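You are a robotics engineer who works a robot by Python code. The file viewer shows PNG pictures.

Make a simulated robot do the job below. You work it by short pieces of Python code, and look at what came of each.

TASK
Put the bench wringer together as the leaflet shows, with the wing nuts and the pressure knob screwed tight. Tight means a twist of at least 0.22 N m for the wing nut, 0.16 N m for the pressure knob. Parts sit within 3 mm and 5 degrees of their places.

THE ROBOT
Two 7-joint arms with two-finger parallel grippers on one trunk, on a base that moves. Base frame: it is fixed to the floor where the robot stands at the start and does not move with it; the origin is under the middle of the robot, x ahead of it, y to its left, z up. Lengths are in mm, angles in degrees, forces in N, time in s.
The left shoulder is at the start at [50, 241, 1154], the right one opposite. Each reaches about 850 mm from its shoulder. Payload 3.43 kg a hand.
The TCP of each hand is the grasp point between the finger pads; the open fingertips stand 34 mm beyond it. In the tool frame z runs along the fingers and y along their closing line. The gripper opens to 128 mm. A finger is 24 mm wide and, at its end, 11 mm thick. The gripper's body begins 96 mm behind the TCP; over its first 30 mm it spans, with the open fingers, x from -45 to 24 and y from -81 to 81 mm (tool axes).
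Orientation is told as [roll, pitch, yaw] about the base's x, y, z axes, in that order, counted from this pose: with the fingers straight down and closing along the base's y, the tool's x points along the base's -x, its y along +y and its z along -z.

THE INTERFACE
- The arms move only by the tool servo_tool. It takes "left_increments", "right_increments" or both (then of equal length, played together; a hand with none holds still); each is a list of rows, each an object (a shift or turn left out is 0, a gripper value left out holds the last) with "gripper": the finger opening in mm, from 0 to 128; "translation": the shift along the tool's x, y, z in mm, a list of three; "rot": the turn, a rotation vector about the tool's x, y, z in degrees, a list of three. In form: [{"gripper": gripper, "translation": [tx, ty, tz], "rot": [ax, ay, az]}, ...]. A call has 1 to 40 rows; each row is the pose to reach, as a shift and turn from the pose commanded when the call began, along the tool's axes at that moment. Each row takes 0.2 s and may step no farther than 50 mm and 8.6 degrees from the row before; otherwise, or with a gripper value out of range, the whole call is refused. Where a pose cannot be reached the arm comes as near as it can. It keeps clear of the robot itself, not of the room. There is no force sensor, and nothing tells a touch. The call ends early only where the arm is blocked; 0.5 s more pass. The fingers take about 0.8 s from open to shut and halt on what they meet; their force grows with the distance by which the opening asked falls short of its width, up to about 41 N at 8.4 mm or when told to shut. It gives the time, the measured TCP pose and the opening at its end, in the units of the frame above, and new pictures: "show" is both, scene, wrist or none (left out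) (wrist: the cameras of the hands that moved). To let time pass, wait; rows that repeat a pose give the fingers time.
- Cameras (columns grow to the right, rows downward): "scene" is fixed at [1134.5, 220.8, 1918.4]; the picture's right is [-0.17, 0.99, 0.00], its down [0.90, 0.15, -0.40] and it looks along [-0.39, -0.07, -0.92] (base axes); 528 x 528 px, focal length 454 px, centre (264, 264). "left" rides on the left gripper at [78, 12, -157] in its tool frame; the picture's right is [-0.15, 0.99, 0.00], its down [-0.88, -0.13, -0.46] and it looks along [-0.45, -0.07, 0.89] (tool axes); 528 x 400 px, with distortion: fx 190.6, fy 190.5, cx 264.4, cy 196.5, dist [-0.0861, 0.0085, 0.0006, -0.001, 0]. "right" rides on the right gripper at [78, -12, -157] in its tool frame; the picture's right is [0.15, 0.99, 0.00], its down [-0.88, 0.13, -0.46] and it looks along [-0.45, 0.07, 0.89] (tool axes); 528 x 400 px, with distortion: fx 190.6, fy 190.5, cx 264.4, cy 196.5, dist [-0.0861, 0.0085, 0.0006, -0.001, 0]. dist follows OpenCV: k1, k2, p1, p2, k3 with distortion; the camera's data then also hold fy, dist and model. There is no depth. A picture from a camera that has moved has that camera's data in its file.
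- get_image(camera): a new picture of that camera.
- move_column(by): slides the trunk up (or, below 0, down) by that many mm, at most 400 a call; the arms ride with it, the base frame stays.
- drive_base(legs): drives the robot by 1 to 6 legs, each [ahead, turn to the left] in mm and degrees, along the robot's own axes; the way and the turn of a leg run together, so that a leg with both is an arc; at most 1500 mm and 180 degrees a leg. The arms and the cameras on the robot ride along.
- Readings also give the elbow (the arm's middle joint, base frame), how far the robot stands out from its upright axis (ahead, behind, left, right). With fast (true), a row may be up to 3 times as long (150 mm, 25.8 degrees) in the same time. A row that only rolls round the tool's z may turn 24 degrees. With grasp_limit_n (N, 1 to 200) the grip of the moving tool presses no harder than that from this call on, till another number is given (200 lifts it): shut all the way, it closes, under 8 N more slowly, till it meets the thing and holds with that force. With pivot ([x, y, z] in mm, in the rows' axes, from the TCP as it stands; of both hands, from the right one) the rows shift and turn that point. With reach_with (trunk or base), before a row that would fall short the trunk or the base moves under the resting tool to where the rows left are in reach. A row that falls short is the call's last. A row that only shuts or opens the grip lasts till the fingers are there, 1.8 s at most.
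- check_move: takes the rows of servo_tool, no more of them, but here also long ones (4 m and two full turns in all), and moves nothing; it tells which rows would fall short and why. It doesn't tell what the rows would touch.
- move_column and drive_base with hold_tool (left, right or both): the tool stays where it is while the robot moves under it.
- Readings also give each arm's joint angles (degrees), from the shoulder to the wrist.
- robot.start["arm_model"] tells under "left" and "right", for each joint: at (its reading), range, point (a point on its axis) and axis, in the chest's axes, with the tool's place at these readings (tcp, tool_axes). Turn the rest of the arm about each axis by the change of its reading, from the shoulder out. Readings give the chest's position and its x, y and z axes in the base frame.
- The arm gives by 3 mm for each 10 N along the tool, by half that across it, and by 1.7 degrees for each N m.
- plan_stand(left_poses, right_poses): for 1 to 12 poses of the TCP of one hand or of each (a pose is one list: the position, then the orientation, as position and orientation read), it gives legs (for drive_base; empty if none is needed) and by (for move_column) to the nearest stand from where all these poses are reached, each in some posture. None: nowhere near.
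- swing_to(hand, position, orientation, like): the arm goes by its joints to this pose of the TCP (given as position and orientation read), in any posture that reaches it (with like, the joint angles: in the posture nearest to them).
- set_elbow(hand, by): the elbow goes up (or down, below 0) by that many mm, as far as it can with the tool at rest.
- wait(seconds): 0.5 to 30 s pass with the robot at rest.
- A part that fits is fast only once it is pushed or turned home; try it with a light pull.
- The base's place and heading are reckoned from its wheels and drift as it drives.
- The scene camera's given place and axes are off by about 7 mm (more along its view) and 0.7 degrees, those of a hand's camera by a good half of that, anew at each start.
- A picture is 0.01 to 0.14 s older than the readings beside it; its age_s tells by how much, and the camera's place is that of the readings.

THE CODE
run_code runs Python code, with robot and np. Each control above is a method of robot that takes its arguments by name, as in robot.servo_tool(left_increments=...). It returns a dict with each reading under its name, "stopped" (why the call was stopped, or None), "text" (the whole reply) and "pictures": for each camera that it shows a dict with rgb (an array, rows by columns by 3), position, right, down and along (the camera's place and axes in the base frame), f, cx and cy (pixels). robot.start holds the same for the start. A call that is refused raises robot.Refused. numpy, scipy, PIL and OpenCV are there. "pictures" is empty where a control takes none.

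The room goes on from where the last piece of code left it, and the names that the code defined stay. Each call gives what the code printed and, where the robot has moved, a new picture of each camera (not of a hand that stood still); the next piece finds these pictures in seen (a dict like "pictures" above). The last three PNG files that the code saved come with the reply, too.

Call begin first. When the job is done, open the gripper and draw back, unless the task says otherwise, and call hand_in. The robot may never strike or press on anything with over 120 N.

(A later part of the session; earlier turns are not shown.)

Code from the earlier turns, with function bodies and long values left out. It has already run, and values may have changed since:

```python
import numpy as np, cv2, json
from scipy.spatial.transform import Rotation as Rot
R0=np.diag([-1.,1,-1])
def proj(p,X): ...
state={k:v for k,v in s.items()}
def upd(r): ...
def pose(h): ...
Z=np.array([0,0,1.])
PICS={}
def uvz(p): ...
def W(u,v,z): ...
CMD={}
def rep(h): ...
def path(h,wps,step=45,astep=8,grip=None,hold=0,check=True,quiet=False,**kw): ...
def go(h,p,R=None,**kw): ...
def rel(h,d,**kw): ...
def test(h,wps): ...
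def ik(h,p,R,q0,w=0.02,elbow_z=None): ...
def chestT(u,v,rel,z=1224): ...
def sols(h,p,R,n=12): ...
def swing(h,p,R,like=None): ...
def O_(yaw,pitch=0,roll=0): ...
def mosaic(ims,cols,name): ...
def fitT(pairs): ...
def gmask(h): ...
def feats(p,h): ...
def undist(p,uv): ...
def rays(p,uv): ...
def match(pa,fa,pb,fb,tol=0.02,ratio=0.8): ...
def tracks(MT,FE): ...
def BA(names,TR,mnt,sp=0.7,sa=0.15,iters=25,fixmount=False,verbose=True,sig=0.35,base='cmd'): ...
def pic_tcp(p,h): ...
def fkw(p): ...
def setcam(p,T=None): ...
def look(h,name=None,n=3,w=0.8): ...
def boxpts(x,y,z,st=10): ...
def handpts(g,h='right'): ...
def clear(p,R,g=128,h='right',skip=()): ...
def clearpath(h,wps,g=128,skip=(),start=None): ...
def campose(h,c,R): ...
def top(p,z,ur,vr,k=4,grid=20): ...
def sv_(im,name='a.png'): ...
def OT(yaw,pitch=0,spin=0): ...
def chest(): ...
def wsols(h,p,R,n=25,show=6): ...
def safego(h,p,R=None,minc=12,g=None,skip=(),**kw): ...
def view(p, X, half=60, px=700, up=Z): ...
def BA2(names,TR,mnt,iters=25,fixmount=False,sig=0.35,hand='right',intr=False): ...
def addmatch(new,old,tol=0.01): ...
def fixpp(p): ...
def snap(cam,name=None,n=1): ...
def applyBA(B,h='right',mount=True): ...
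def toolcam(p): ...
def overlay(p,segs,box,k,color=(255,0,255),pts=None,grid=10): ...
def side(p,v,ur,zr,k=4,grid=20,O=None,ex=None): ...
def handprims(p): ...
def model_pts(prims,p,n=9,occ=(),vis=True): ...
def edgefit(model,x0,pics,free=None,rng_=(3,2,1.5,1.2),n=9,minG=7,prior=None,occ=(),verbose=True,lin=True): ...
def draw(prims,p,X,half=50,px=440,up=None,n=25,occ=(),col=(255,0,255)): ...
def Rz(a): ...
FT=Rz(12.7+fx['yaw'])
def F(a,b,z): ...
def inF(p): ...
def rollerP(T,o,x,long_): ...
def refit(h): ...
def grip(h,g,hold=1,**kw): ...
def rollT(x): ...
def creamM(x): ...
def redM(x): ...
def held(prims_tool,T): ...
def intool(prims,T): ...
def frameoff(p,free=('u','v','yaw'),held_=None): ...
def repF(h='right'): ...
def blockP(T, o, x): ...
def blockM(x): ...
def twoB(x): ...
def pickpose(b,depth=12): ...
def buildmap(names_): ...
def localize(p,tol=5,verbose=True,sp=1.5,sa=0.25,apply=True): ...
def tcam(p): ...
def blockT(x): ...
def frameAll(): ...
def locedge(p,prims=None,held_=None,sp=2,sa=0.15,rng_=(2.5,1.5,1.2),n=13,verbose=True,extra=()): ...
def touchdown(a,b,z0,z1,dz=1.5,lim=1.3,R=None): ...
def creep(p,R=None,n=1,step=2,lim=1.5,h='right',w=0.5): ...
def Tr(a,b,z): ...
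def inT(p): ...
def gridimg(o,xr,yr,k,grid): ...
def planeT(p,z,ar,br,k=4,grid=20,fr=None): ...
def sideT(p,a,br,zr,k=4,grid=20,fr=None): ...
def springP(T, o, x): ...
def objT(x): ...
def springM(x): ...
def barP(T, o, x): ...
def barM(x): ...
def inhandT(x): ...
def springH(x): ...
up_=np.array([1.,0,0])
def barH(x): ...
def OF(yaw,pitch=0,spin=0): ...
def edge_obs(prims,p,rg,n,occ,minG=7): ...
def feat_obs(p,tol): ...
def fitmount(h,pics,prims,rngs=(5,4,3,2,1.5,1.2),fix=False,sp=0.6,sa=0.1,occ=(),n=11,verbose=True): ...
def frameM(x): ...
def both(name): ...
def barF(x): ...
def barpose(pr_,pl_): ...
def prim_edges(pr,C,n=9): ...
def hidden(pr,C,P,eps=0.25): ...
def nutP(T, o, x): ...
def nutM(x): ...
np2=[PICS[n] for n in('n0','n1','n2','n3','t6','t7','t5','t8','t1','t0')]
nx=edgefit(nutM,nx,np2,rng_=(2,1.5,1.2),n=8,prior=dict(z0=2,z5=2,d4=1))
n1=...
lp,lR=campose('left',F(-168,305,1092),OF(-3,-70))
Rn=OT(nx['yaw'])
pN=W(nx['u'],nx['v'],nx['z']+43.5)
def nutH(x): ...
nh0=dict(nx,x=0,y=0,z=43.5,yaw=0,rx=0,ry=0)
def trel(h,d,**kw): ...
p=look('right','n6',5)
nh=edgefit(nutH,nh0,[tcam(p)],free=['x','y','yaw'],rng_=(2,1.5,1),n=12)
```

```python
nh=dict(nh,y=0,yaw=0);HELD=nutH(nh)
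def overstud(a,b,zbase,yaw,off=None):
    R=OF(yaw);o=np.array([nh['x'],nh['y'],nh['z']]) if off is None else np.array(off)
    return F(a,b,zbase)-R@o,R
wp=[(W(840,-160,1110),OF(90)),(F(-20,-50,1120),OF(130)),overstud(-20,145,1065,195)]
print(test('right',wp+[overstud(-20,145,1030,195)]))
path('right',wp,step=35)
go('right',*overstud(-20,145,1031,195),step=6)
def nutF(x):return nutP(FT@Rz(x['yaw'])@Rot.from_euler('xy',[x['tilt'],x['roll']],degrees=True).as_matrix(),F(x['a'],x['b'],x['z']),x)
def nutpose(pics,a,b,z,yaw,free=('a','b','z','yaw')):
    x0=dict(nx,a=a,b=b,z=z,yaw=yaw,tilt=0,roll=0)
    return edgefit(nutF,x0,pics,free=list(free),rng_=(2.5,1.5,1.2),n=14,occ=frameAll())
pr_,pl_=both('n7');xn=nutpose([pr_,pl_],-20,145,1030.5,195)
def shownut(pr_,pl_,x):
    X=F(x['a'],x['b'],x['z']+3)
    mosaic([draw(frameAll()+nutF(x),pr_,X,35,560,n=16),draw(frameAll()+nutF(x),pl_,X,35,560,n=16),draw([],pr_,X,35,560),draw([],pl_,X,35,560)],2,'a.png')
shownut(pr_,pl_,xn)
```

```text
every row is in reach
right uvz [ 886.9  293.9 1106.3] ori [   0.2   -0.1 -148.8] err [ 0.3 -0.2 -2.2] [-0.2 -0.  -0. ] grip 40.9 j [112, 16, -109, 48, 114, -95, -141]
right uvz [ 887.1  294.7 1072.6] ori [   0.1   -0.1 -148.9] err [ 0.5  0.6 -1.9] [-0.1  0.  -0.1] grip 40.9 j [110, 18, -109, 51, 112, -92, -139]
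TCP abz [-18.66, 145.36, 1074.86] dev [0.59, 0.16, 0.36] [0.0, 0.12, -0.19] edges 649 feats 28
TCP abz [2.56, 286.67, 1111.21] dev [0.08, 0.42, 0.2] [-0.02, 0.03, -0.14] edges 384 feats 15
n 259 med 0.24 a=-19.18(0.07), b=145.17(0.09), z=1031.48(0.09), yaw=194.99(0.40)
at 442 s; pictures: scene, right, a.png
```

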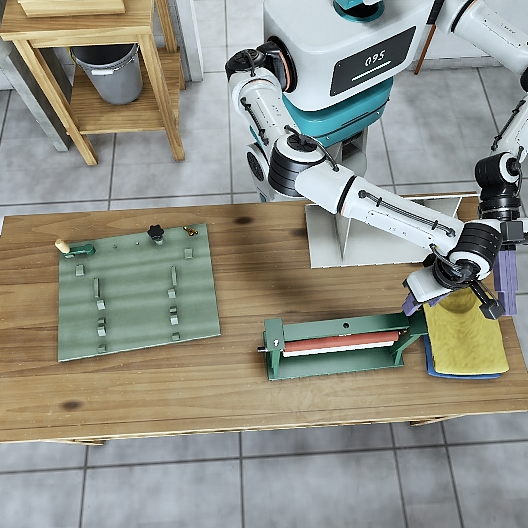

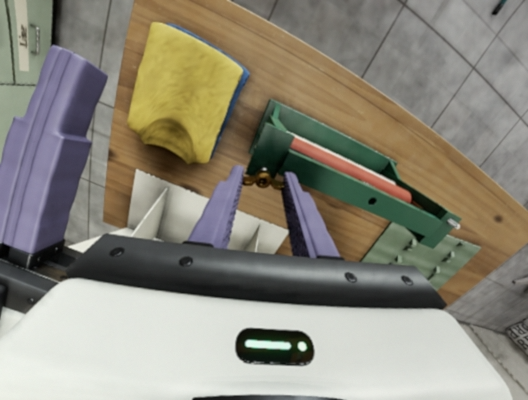

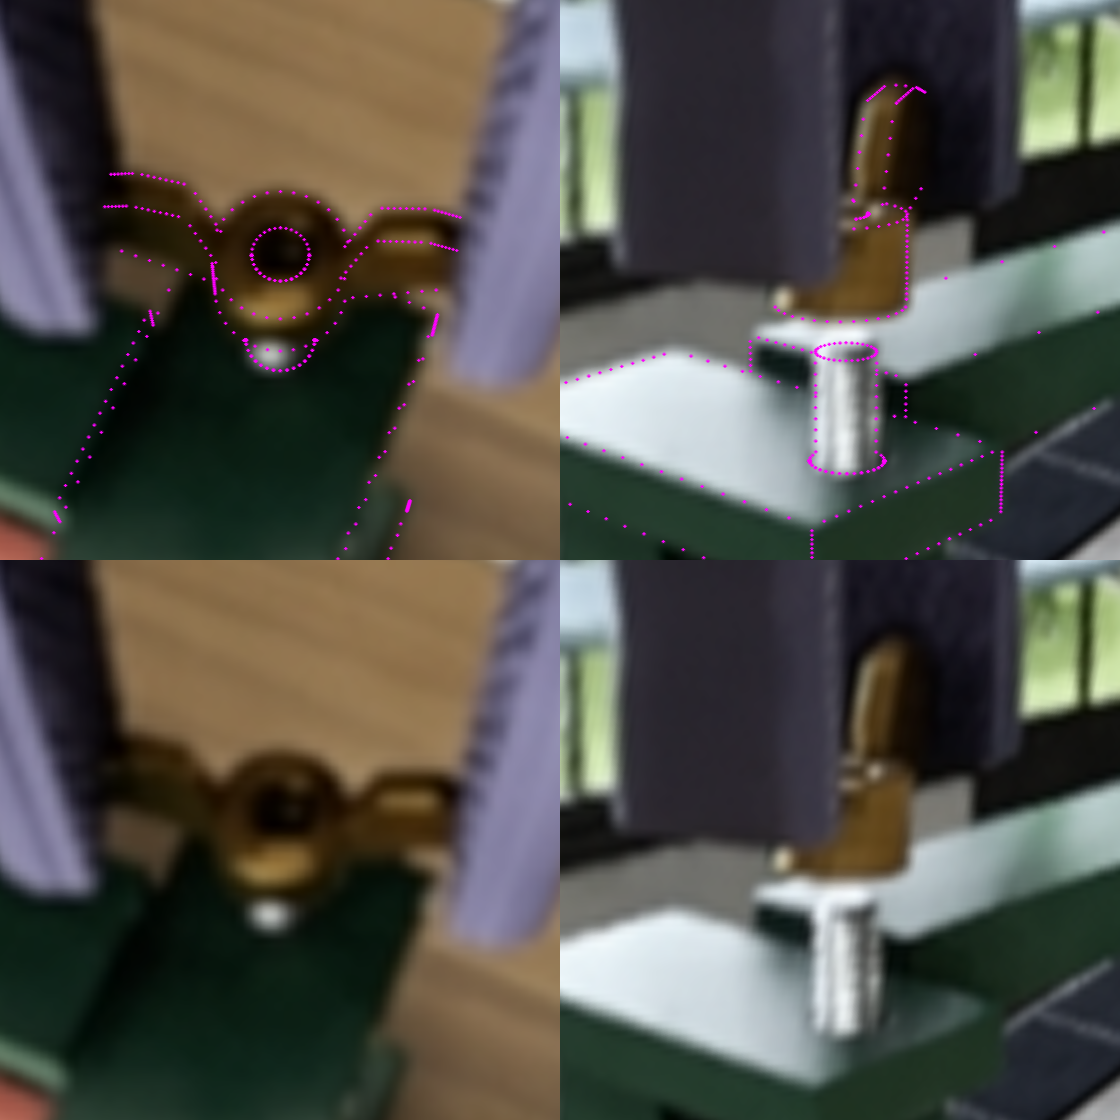

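```python
nh['x']=-0.6;HELD=nutH(nh)
AX=[-20.7,144.9]
zb=1031
go('right',*overstud(*AX,1028,195),step=1,quiet=True);zb=1028
for i in range(6):
    zb-=1.2;go('right',*overstud(*AX,zb,195),step=1,quiet=True);upd(robot.wait(seconds=0.5));l=repF()
    if l[2]>0.6:break
print(zb)
pr_,pl_=both('n8');xn=nutpose([pr_,pl_],-20,145,pr_['T'][0][2]-43.4,195)
shownut(pr_,pl_,xn)
```

```text
abz [ -20.1  145.1 1070.3] lag [-0.8  0.1 -1.2] rot [-0.1  0.2 -0.2] grip 40.9
abz [ -20.1  145.1 1069.1] lag [ 1.4  0.2 -0.4] rot [-0.1 -0.1 -0.2] grip 40.9
abz [ -20.1  145.1 1067.9] lag [ 0.5  0.4 -2.1] rot [-0.2 -0.1 -0.1] grip 40.9
abz [ -20.1  145.1 1066.7] lag [ 1.6  1.2 -0.2] rot [-0.1  0.1 -0.1] grip 40.9
abz [ -20.1  145.1 1065.5] lag [ 0.9  0.7 -1.1] rot [-0.2 -0.1 -0.1] grip 40.9
abz [ -20.1  145.1 1064.3] lag [ 0.3  0.3 -0.7] rot [-0.1  0.2 -0.2] grip 40.9
1020.7999999999997
TCP abz [-19.69, 144.55, 1064.26] dev [0.43, -0.51, -0.04] [-0.01, 0.1, -0.17] edges 629 feats 20
TCP abz [2.68, 286.71, 1111.17] dev [0.2, 0.46, 0.16] [0.0, 0.03, -0.15] edges 345 feats 18
n 250 med 0.17 a=-20.04(0.07), b=144.14(0.09), z=1020.95(0.10), yaw=194.63(0.33)
at 451 s; pictures: scene, right, a.png
```

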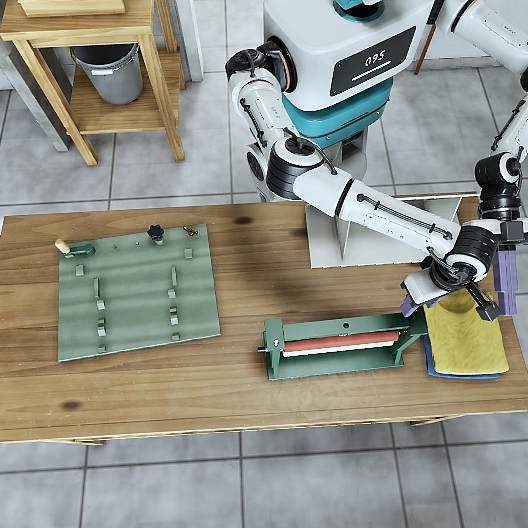

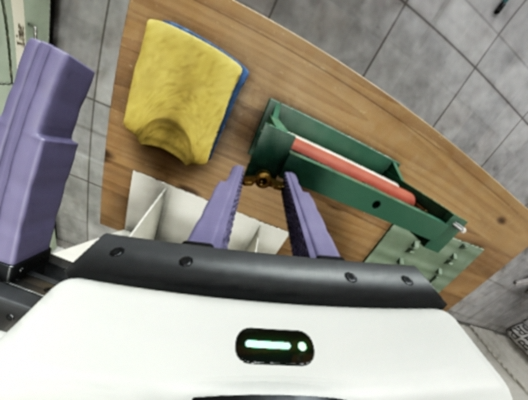

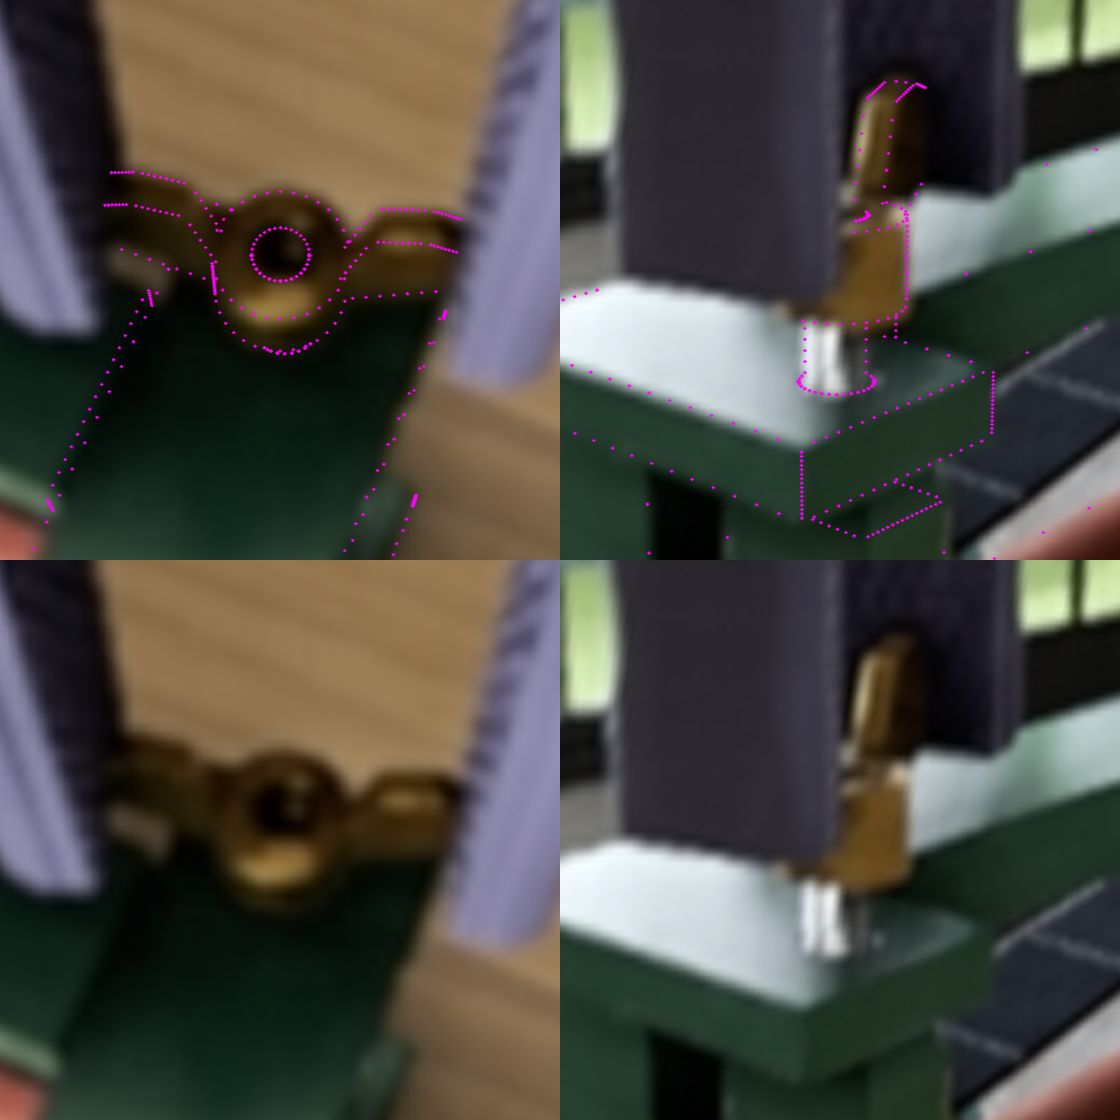

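```python
AX=[-20.6,145.4];prev=-1
for i in range(10):
    zb-=1.0;go('right',*overstud(*AX,zb,195),step=1,quiet=True);upd(robot.wait(seconds=0.5));l=repF()
    if l[2]>0.8:break
print(zb)
pr_,pl_=both('n9');xn=nutpose([pr_,pl_],-20,145,pr_['T'][0][2]-43.4,195)
shownut(pr_,pl_,xn)
```

```text
abz [ -20.   145.6 1063.3] lag [ 1.4 -1.  -1.6] rot [-0.1  0.2 -0.2] grip 40.9
abz [ -20.   145.6 1062.3] lag [ 1.3  0.8 -1. ] rot [-0.2  0.  -0.3] grip 40.9
abz [ -20.   145.6 1061.3] lag [ 0.9  0.5 -0.3] rot [-0.2  0.  -0.3] grip 40.9
abz [ -20.   145.6 1060.3] lag [ 1.1 -0.1 -1.6] rot [-0.2 -0.1 -0.2] grip 40.9
abz [ -20.   145.6 1059.3] lag [ 1.1 -0.1 -0.6] rot [-0.2 -0.1 -0.2] grip 40.9
abz [ -20.   145.6 1058.3] lag [ 1.1 -0.2  0.4] rot [-0.2 -0.1 -0.2] grip 40.9
abz [ -20.   145.6 1057.3] lag [ 1.1 -0.2  1.4] rot [-0.2 -0.1 -0.2] grip 40.9
1013.7999999999997
TCP abz [-19.35, 144.71, 1059.61] dev [0.67, -0.84, 2.31] [-0.06, -0.05, -0.15] edges 600 feats 21
TCP abz [3.37, 286.23, 1111.29] dev [0.89, -0.02, 0.28] [0.03, -0.02, -0.23] edges 332 feats 12
n 221 med 0.29 a=-19.18(0.09), b=144.42(0.11), z=1016.71(0.14), yaw=194.37(0.36)
at 458 s; pictures: scene, right, a.png
```

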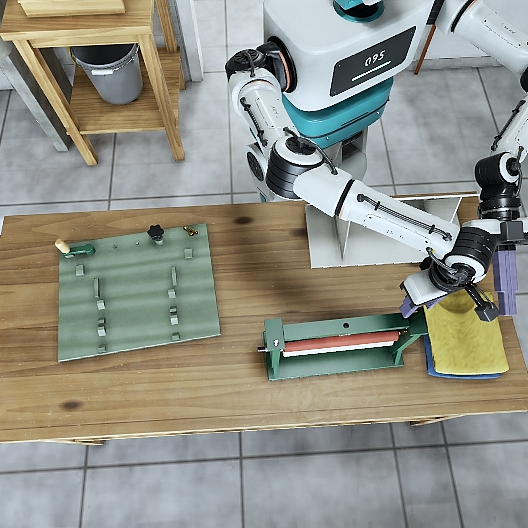

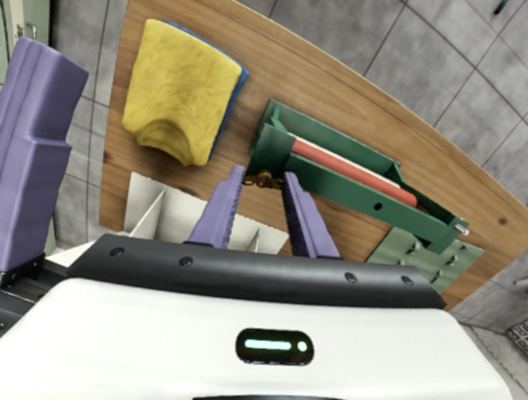

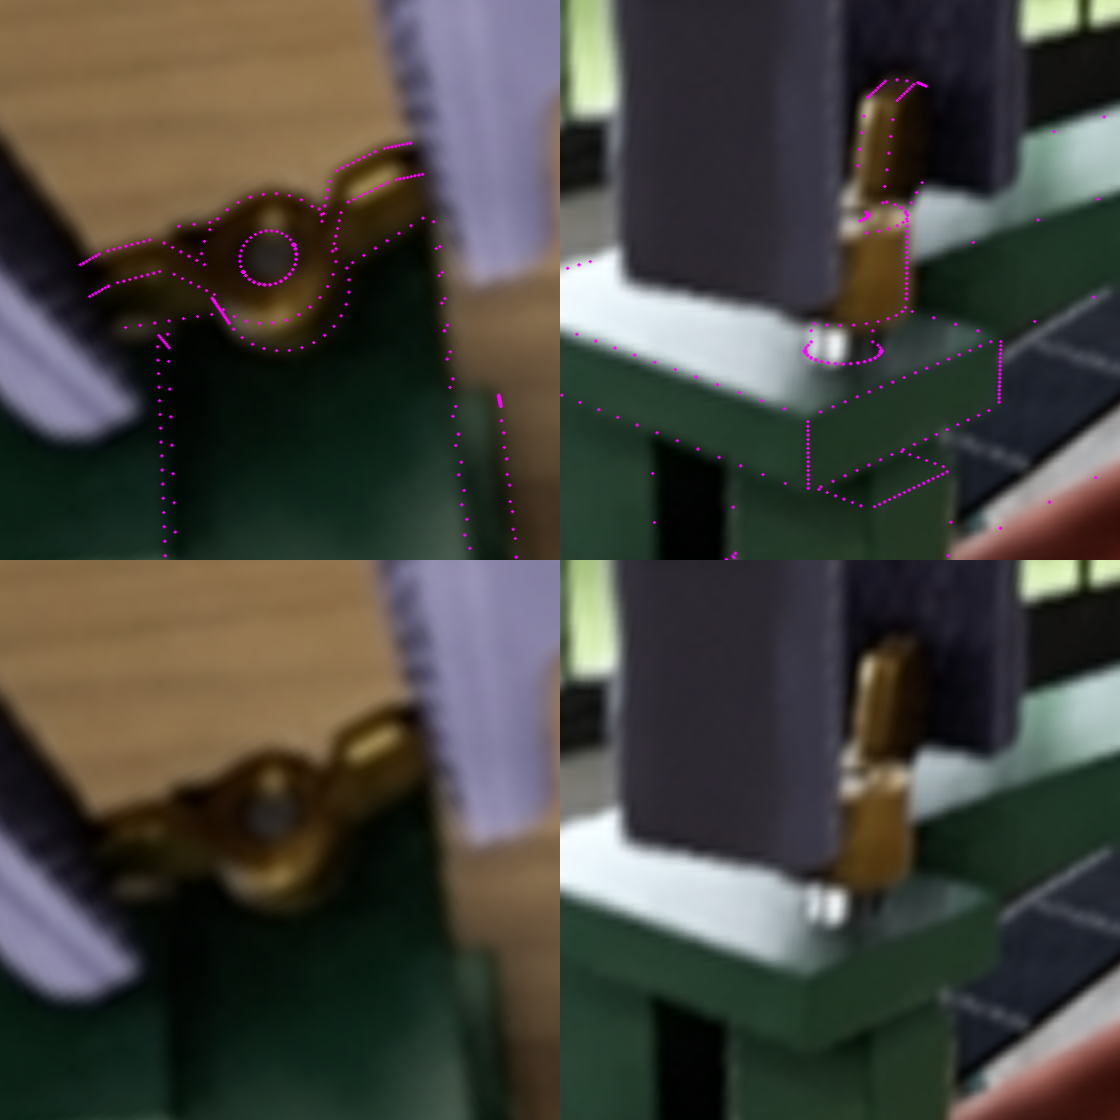

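```python
def yawlag():
    p1,R1=pose('right');p,R=CMD['right'];return Rot.from_matrix(R1@R.T).as_rotvec(degrees=True)[2],FT.T@(p1-p)
def turnstep(yaw,zb,off=None,astep=7.5,w=0.5,pr=True):
    p0,R0_=CMD['right'];y0=YAW[0];n=int(max(1,np.ceil(abs(yaw-y0)/astep)));z0=ZB[0]
    path('right',[overstud(*AX,z0+(zb-z0)*i/n,y0+(yaw-y0)*i/n,off) for i in range(1,n+1)],quiet=True,check=False,astep=8.5)
    YAW[0]=yaw;ZB[0]=zb
    if w:upd(robot.wait(seconds=w))
    yl,l=yawlag()
    if pr:print(f'yaw {yaw:.1f} zb {zb:.2f} twistlag {yl:.2f} lag',l,'grip',state['right_gripper_width'],'j7',state['right_joint angles'][6])
    return yl,l
YAW=[195];ZB=[zb];AX=[-20.6,145.4]
turnstep(195,1014.6)
for y in range(175,14,-20):
    yl,l=turnstep(y,ZB[0]-0.07)
    if yl>0.6:break
pr_,pl_=both('n10');xn=nutpose([pr_,pl_],-20,145,pr_['T'][0][2]-43.2,YAW[0])
shownut(pr_,pl_,xn)
```

```text
yaw 195.0 zb 1014.60 twistlag -0.22 lag [ 1.1 -0.2  0.6] grip 40.9 j7 -138.3
yaw 175.0 zb 1014.53 twistlag 0.08 lag [ 1.  -0.2  0.6] grip 40.9 j7 -119.0
yaw 155.0 zb 1014.46 twistlag 0.28 lag [ 1.  -0.2  0.5] grip 40.9 j7 -99.1
yaw 135.0 zb 1014.39 twistlag -0.12 lag [ 1.  -0.1  0.5] grip 40.9 j7 -79.2
yaw 115.0 zb 1014.32 twistlag 0.38 lag [ 1.5 -0.8  0.4] grip 40.9 j7 -60.3
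yaw 95.0 zb 1014.25 twistlag -0.02 lag [ 1.6 -0.7  0.4] grip 40.9 j7 -40.1
yaw 75.0 zb 1014.18 twistlag 0.28 lag [ 1.7 -0.7  0.3] grip 40.9 j7 -20.9
yaw 55.0 zb 1014.11 twistlag 0.18 lag [ 1.7 -0.7  0.3] grip 40.9 j7 -0.7
yaw 35.0 zb 1014.04 twistlag 0.28 lag [ 0.9 -0.5  0.7] grip 40.9 j7 19.1
yaw 15.0 zb 1013.97 twistlag -0.02 lag [ 0.8 -0.6  0.7] grip 40.9 j7 39.2
TCP abz [-20.48, 144.58, 1059.57] dev [0.7, -0.66, 2.1] [-0.05, -0.32, -0.04] edges 576 feats 33
TCP abz [2.96, 286.36, 1111.34] dev [0.49, 0.11, 0.33] [0.02, 0.02, -0.17] edges 327 feats 16
n 220 med 0.32 a=-20.00(0.10), b=144.62(0.09), z=1016.22(0.17), yaw=15.05(0.40)
at 474 s; pictures: scene, right, a.png
```

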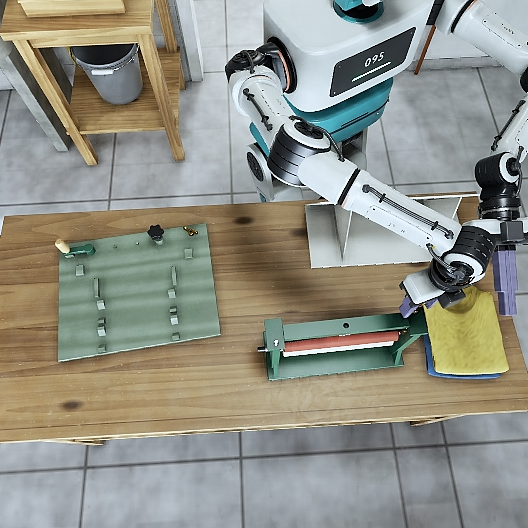

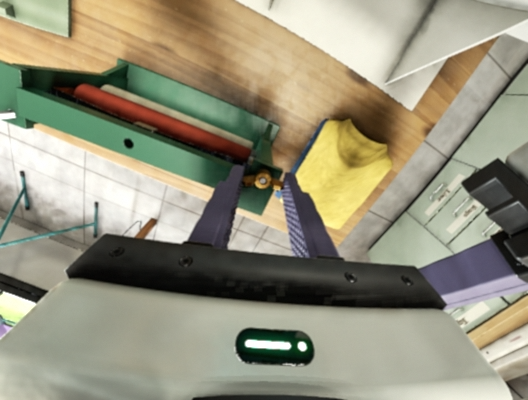

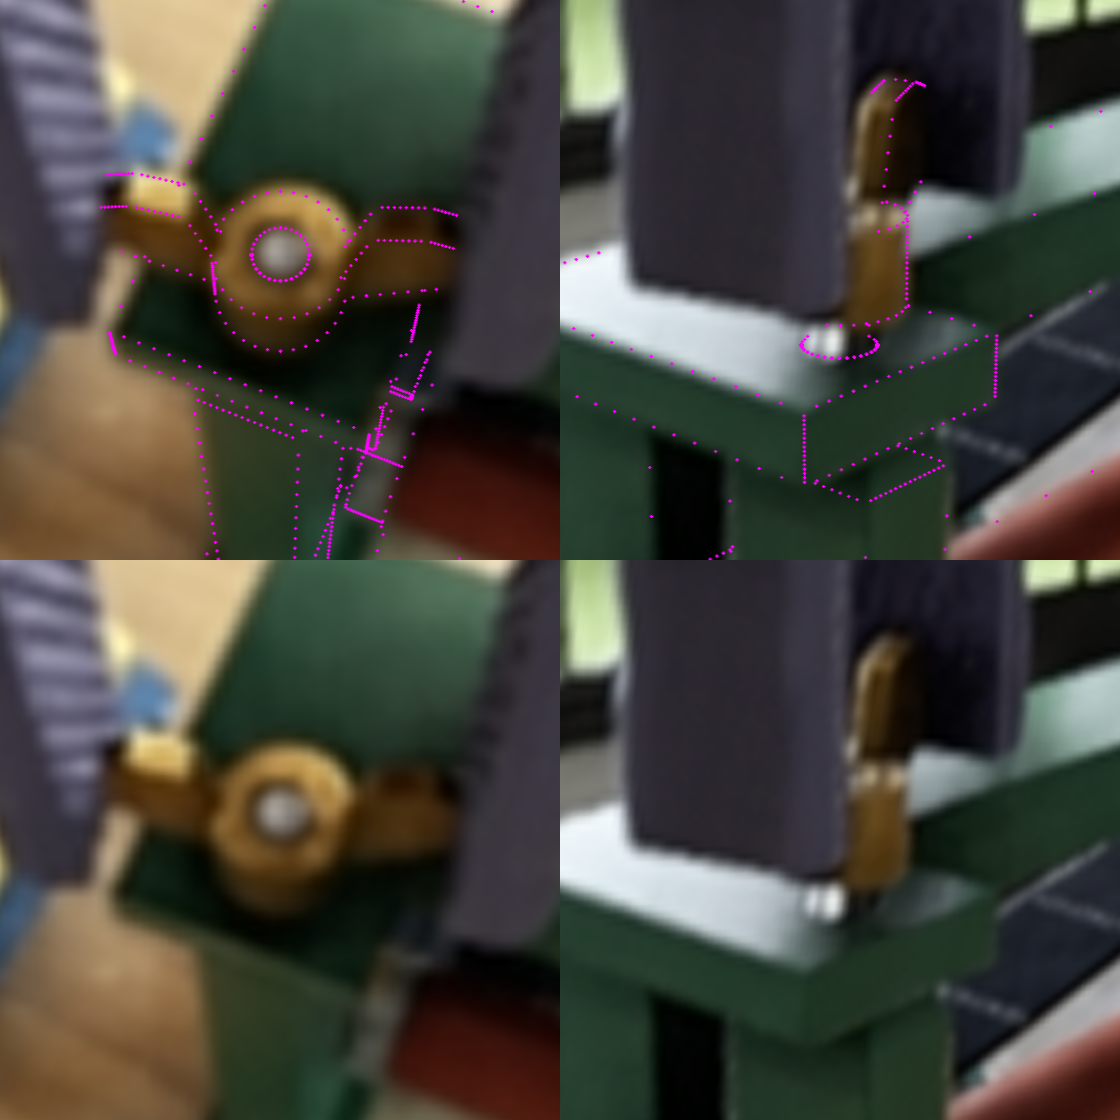

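```python
for y in range(-5,-106,-20):
    yl,l=turnstep(y,ZB[0]-0.07)
    if yl>0.7:break
z_=ZB[0]
for dz in(1.5,3,4.5):turnstep(YAW[0],z_+dz)
turnstep(YAW[0],z_+1.8)
pr_,pl_=both('n11');xn=nutpose([pr_,pl_],-20,145,pr_['T'][0][2]-43.2,YAW[0])
shownut(pr_,pl_,xn)
```

```text
yaw -5.0 zb 1013.90 twistlag -0.12 lag [ 0.8 -0.5  0.7] grip 40.9 j7 59.1
yaw -25.0 zb 1013.83 twistlag 0.08 lag [ 0.8 -0.6  0.7] grip 40.9 j7 79.3
yaw -45.0 zb 1013.76 twistlag 0.08 lag [1.3 0.1 0.5] grip 40.9 j7 99.0
yaw -65.0 zb 1013.69 twistlag 0.18 lag [ 1.2 -0.   0.5] grip 40.9 j7 119.4
yaw -85.0 zb 1013.62 twistlag 0.08 lag [1.2 0.1 0.5] grip 40.9 j7 139.2
yaw -105.0 zb 1013.55 twistlag 0.28 lag [1.2 0.1 0.5] grip 40.9 j7 158.2
yaw -105.0 zb 1015.05 twistlag 0.28 lag [ 1.2  0.1 -1. ] grip 40.9 j7 158.2
yaw -105.0 zb 1016.55 twistlag 0.28 lag [ 1.2  0.1 -2.5] grip 40.9 j7 158.3
yaw -105.0 zb 1018.05 twistlag 0.28 lag [ 1.2  0.1 -4. ] grip 40.9 j7 158.3
yaw -105.0 zb 1015.35 twistlag 0.28 lag [ 1.2  0.1 -1.3] grip 40.9 j7 158.3
TCP abz [-19.31, 145.7, 1059.27] dev [1.13, -0.28, 0.42] [-0.06, -0.1, 0.11] edges 220 feats 42
TCP abz [3.23, 286.54, 1111.07] dev [0.75, 0.29, 0.05] [0.02, 0.06, -0.15] edges 355 feats 16
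n 195 med 0.3 a=-19.44(0.10), b=144.42(0.17), z=1015.24(0.20), yaw=-103.95(0.59)
at 487 s; pictures: scene, right, a.png
```

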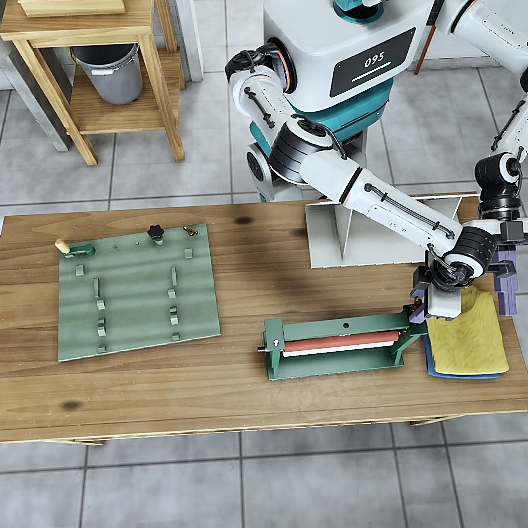

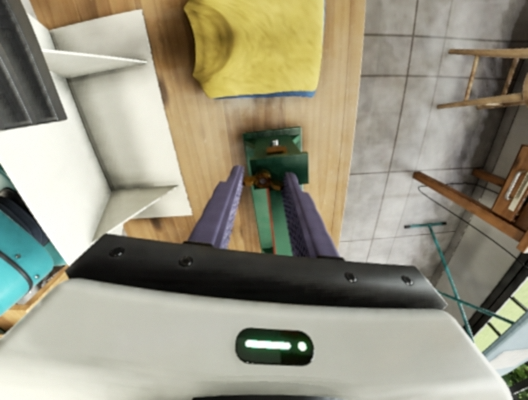

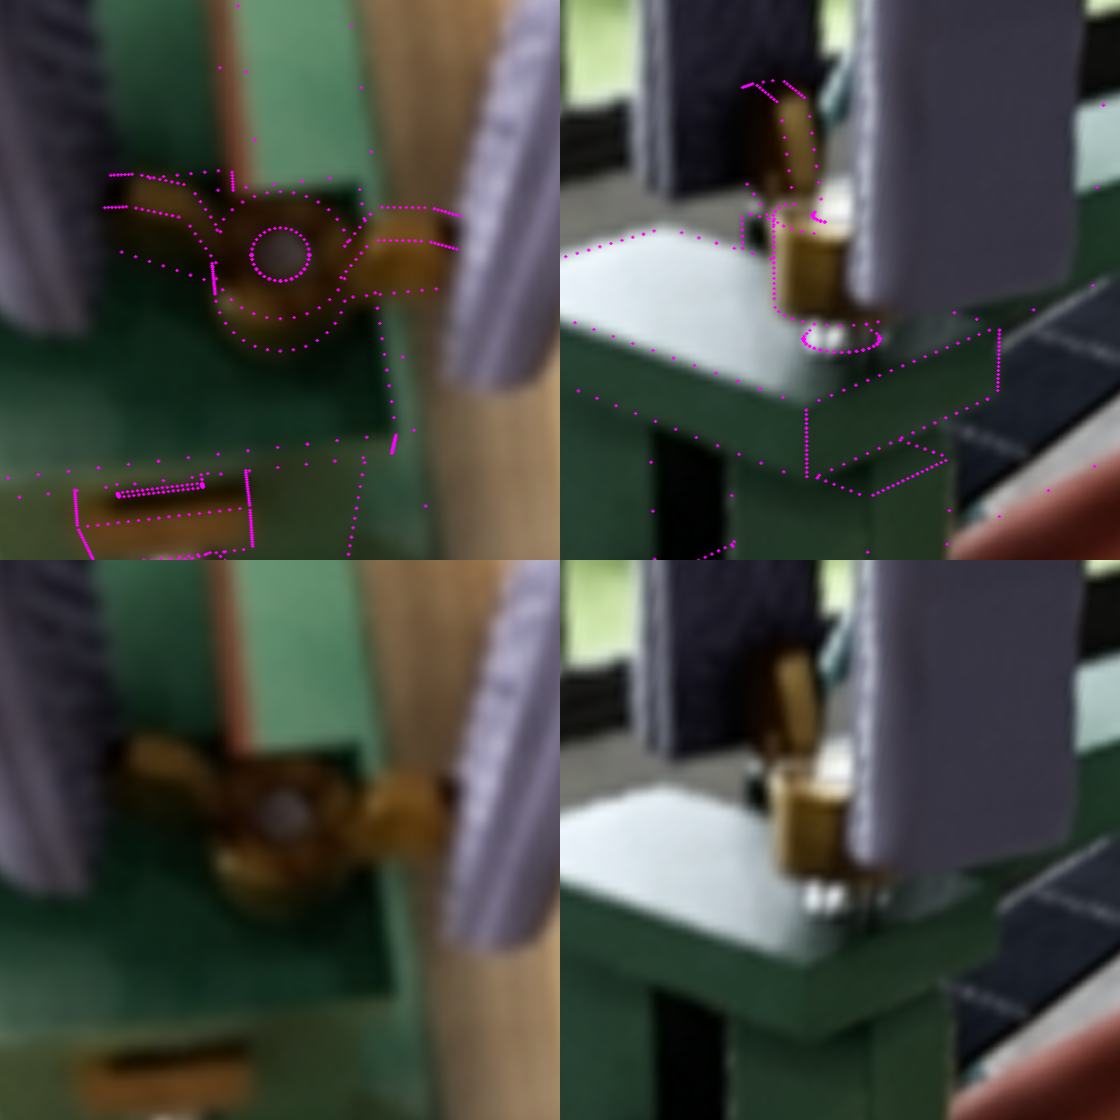

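```python
OFF=[0,0,43.3]
def roll_free(yaw,zb,g=None):
    # pure roll about the tool's z, fingers open
    p1,R1=overstud(*AX,zb,YAW[0],OFF);go('right',p1,R1,quiet=True,check=False,grip=g)
    d=yaw-YAW[0];n=int(np.ceil(abs(d)/20))
    if n:
        r=upd(robot.servo_tool(right_increments=[{'rot':[0,0,-d*i/n]} for i in range(1,n+1)]))
        assert not r['stopped'] and 'short' not in r['text'],r['text']
    CMD['right']=overstud(*AX,zb,yaw,OFF);YAW[0]=yaw;ZB[0]=zb
def qgrip(g,**kw):
    upd(robot.servo_tool(right_increments=[{'gripper':float(g)}],**kw));upd(robot.wait(seconds=0.5));return state['right_gripper_width']
def inhand(name=None):
    p=look('right',name,3,w=0.5);q=tcam(p)
    best=None
    x=edgefit(nutH,dict(nh0,z=43.3),[q],free=['x','y','yaw'],rng_=(3,2,1.5,1),n=12,verbose=False)
    print(f"in hand x {x['x']:.2f} y {x['y']:.2f} yaw {x['yaw']:.1f}",end='; ');return p,x
def stroke(y0,y1,force=14,dstep=15,pitch=1.25,lim=0.65,name=None):
    qgrip(54);roll_free(y0,ZB[0]);upd(robot.wait(seconds=0.5));inhand()
    qgrip(46);g0=qgrip(0,grasp_limit_n=force);lags=[];hit=False
    while YAW[0]>y1+0.01:
        y=max(y1,YAW[0]-dstep);yl,l=turnstep(y,ZB[0]-(YAW[0]-y)/360*pitch,OFF,pr=False);lags.append(round(float(yl),2))
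        if yl>lim or abs(state['right_gripper_width']-g0)>0.6:hit=True;break
    p,x=inhand(name)
    print('yaw',YAW[0],'zb',round(ZB[0],2),'grip',g0,state['right_gripper_width'],'lag',l,'\n   twist',lags)
    return hit or abs(x['yaw'])>4
ZB[0]=1015.6
for k in range(3):
    if stroke(75,-105,name='n12'):print('RESISTANCE');break
pr_,pl_=both('n13');xn=nutpose([pr_,pl_],-20,145,ZB[0],YAW[0])
shownut(pr_,pl_,xn)
```

```text
in hand x 0.34 y -2.03 yaw 0.5; in hand x 0.15 y 0.23 yaw 1.3; yaw -105 zb 1014.97 grip 41.3 41.3 lag [ 0.4  0.6 -1.5] 
   twist [0.18, 0.18, -0.02, -0.02, -0.22, -0.12, -0.12, -0.22, -0.12, -0.02, -0.12, -0.02]
in hand x 0.17 y -0.33 yaw 1.0; in hand x -0.12 y 0.02 yaw 0.6; yaw -105 zb 1014.35 grip 41.4 41.4 lag [ 1. -0. -2.] 
   twist [-0.02, 0.08, -0.12, 0.08, -0.02, -0.22, -0.22, -0.12, -0.02, -0.12, -0.02, -0.02]
in hand x -0.19 y -0.67 yaw 0.6; in hand x -0.85 y 1.24 yaw 1.9; yaw -105 zb 1013.72 grip 41.4 41.4 lag [ 1.6 -0.1 -2.9] 
   twist [0.08, -0.02, -0.12, 0.18, -0.22, -0.12, 0.08, -0.12, -0.32, -0.22, -0.12, -0.12]
TCP abz [-19.29, 145.27, 1056.99] dev [1.31, -0.13, -0.04] [-0.14, 0.02, -0.17] edges 233 feats 42
TCP abz [2.78, 285.94, 1111.13] dev [0.31, -0.3, 0.12] [0.02, -0.0, -0.06] edges 325 feats 16
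n 189 med 0.28 a=-20.47(0.12), b=145.76(0.13), z=1015.22(0.19), yaw=-103.61(0.45)
at 558 s; pictures: scene, right, a.png
```

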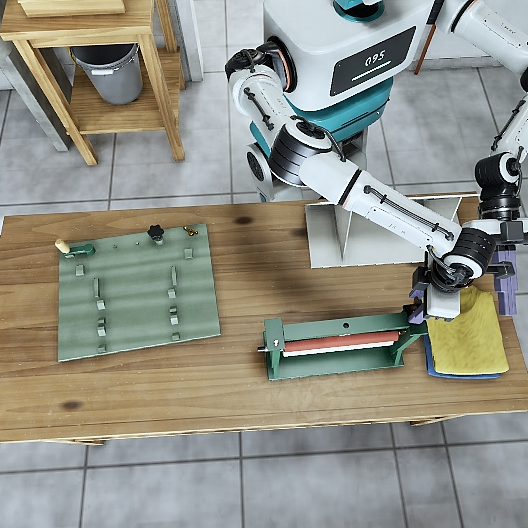

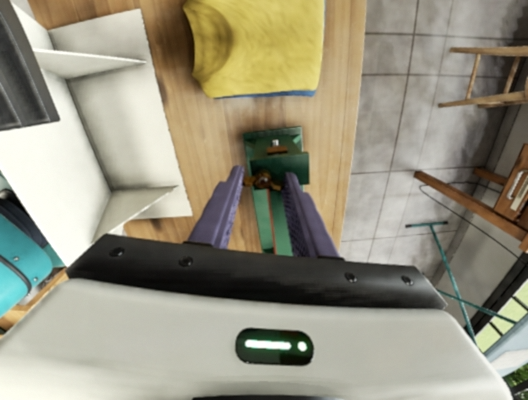

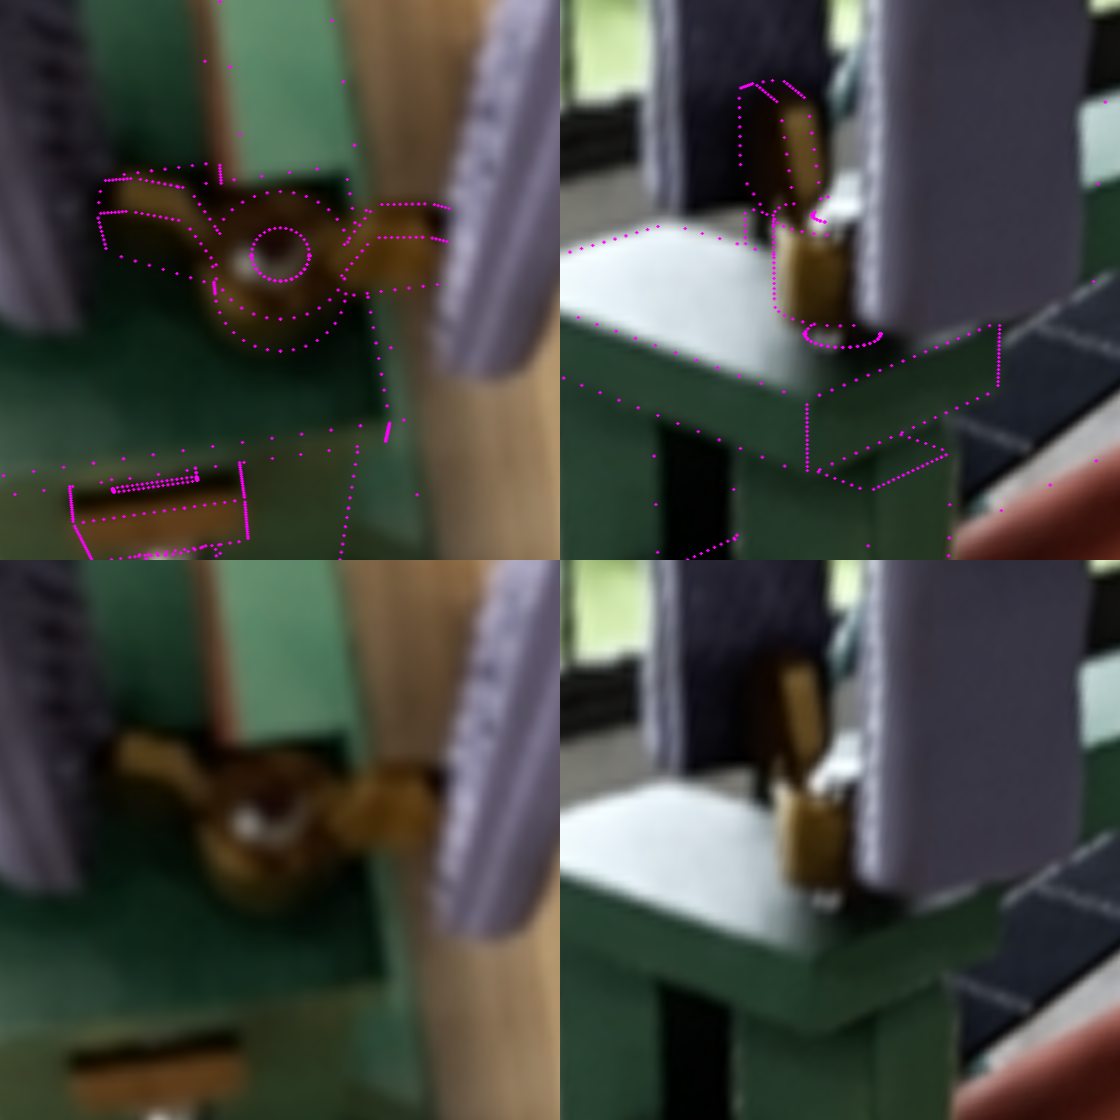

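```python
AX=[-20.9,145.4]
for k in range(6):
    if stroke(75,-105,name='n12',dstep=10):print('RESISTANCE');break
pr_,pl_=both('n13');xn=nutpose([pr_,pl_],-20,145,ZB[0],YAW[0])
shownut(pr_,pl_,xn)
```

```text
in hand x -1.04 y -1.66 yaw 1.2; in hand x -1.17 y 0.48 yaw 1.4; yaw -105 zb 1013.1 grip 41.2 41.2 lag [ 0.8  1.1 -3.3] 
   twist [-0.12, -0.22, -0.12, -0.22, -0.02, -0.12, -0.12, -0.12, -0.02, 0.18, -0.02, 0.18, 0.08, -0.22, -0.12, -0.12, -0.32, -0.02]
in hand x 0.17 y 0.14 yaw 1.7; in hand x -0.58 y 0.06 yaw 2.0; yaw -105 zb 1012.48 grip 41.4 41.4 lag [ 1.1  0.9 -1.7] 
   twist [0.08, -0.22, -0.22, 0.18, 0.08, -0.32, -0.02, -0.22, 0.08, 0.18, 0.08, -0.12, -0.22, -0.12, 0.18, -0.12, -0.22, -0.02]
in hand x -0.14 y -0.73 yaw 1.8; in hand x -0.63 y 0.18 yaw 2.3; yaw -105 zb 1011.85 grip 41.1 41.1 lag [ 1.   0.2 -1.9] 
   twist [-0.02, -0.02, -0.12, -0.12, 0.08, 0.08, 0.08, 0.18, 0.18, -0.02, -0.22, -0.02, -0.02, -0.02, -0.22, 0.18, -0.22, -0.02]
in hand x 0.32 y 0.16 yaw 2.7; in hand x -1.84 y -0.97 yaw -0.7; yaw -35 zb 1011.47 grip 41.1 39.9 lag [-0.   0.6 -1.7] 
   twist [0.08, -0.12, -0.02, 0.08, -0.02, -0.12, -0.02, 0.08, 0.18, 0.18, -0.12]
RESISTANCE
TCP abz [-20.67, 145.55, 1055.04] dev [0.23, 0.15, 0.27] [-0.04, 0.11, -0.06] edges 313 feats 39
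TCP abz [2.63, 286.94, 1111.24] dev [0.15, 0.7, 0.23] [-0.01, 0.02, -0.15] edges 311 feats 16
n 222 med 0.34 a=-19.36(0.12), b=143.57(0.10), z=1010.77(0.13), yaw=-35.53(0.64)
at 675 s; pictures: scene, right, a.png
```

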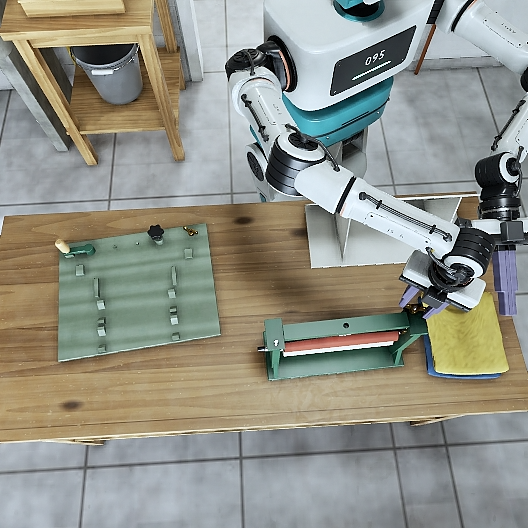

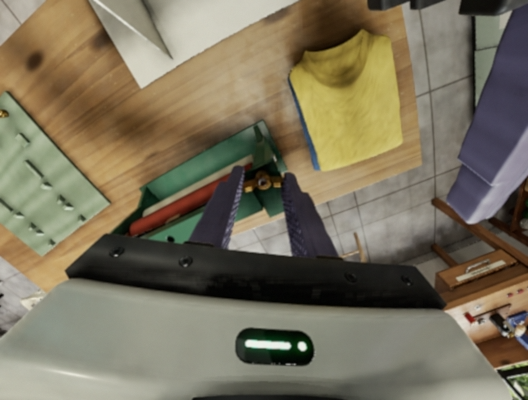

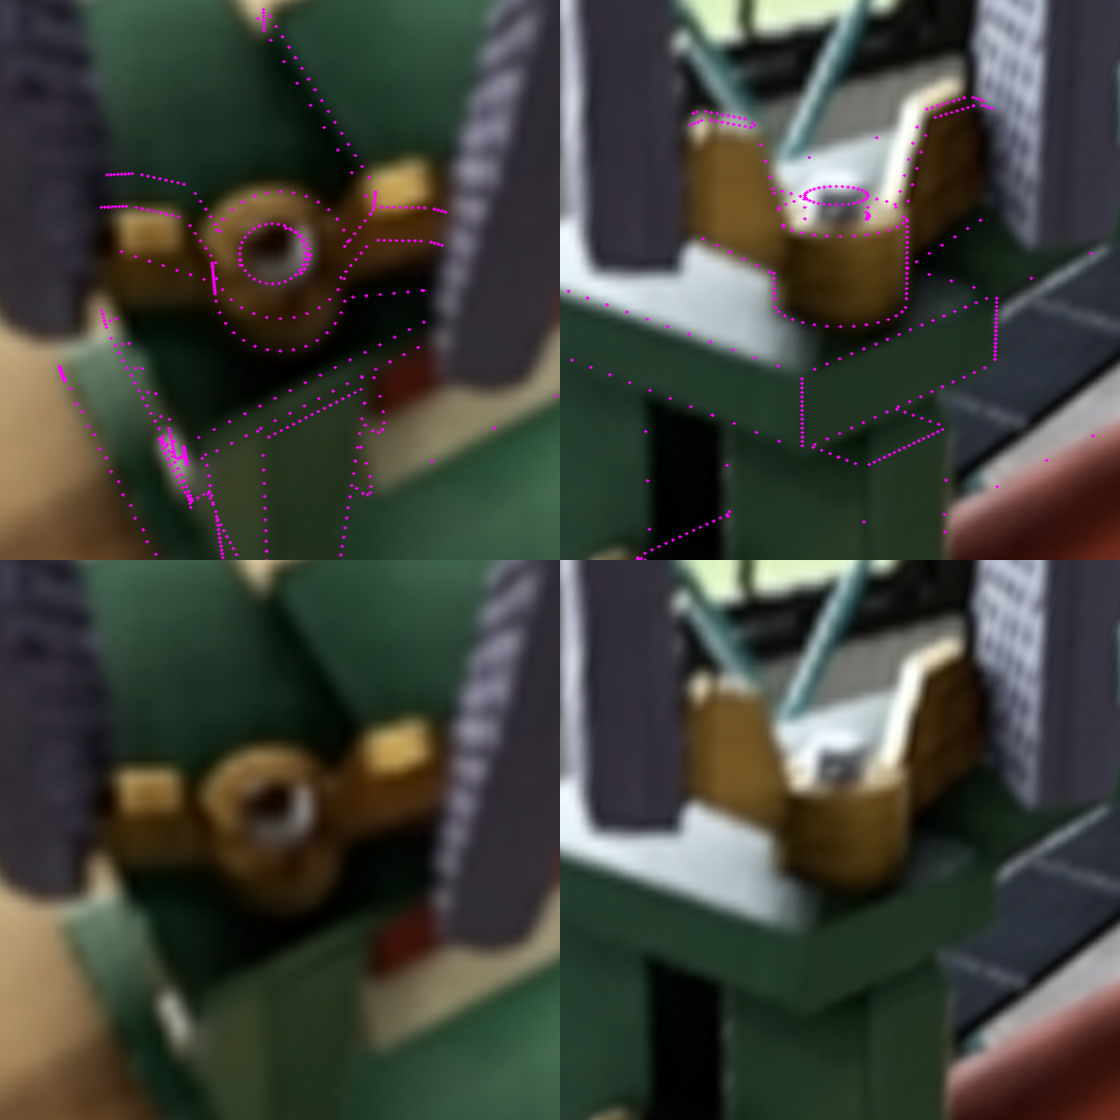

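```python
def findnut(pics,a,b,z,ys,free=('yaw',)):
    best=[]
    for y in ys:
        x=dict(nx,a=a,b=b,z=z,yaw=y,tilt=0,roll=0);sc=0
        for p in pics:
            e=edge_obs(nutF(x),p,1.0,14,frameAll()+[],minG=6)
            if e is not None:sc+=(e[3]**2*np.exp(-(((proj(p,e[0])-e[1])*e[2]).sum(1)/0.6)**2)).sum() if len(e[0]) else 0
        best.append((sc,y))
    y=max(best)[1]
    return nutpose(pics,a,b,z,y,free)
qgrip(56)
pr_,pl_=both('n14');xn=findnut([pr_,pl_],-20,145,1011,np.arange(-40,0,2.),('a','b','z','yaw'))
yn=xn['yaw']
roll_free(yn,1011.6);upd(robot.wait(seconds=0.5))
pr_,pl_=both('n15');print('free twist',yawlag()[0])
qgrip(46);print(qgrip(0,grasp_limit_n=200))
def camtwist(name=None):
    p=look('right',name,4,w=0.5)
    x=fitmount('right',[p],frameAll(),rngs=(2,1.2),fix=True,sp=0.8,sa=0.4,verbose=False,occ=nutF(dict(xn,yaw=YAW[0])))
    return p,x[11]
p,tw=camtwist('n16');print('gripped twist',round(tw,2),yawlag()[0])
shownut(p,pl_,xn)
```

```text
TCP abz [-20.8, 144.84, 1054.88] dev [0.1, -0.56, 0.11] [-0.05, 0.1, -0.04] edges 321 feats 35
TCP abz [2.66, 286.63, 1111.21] dev [0.19, 0.38, 0.2] [-0.0, 0.03, -0.13] edges 299 feats 16
n 309 med 0.37 a=-19.42(0.10), b=144.09(0.11), z=1010.99(0.11), yaw=-18.31(0.32)
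TCP abz [-20.9, 145.15, 1055.7] dev [-0.0, -0.25, 0.8] [-0.1, -0.07, -0.05] edges 469 feats 35
TCP abz [2.81, 286.43, 1111.44] dev [0.33, 0.18, 0.42] [0.02, 0.01, -0.15] edges 297 feats 15
free twist -0.011161973099877308
40.5
gripped twist -0.08 0.0888379761305695
at 684 s; pictures: scene, right, a.png
```

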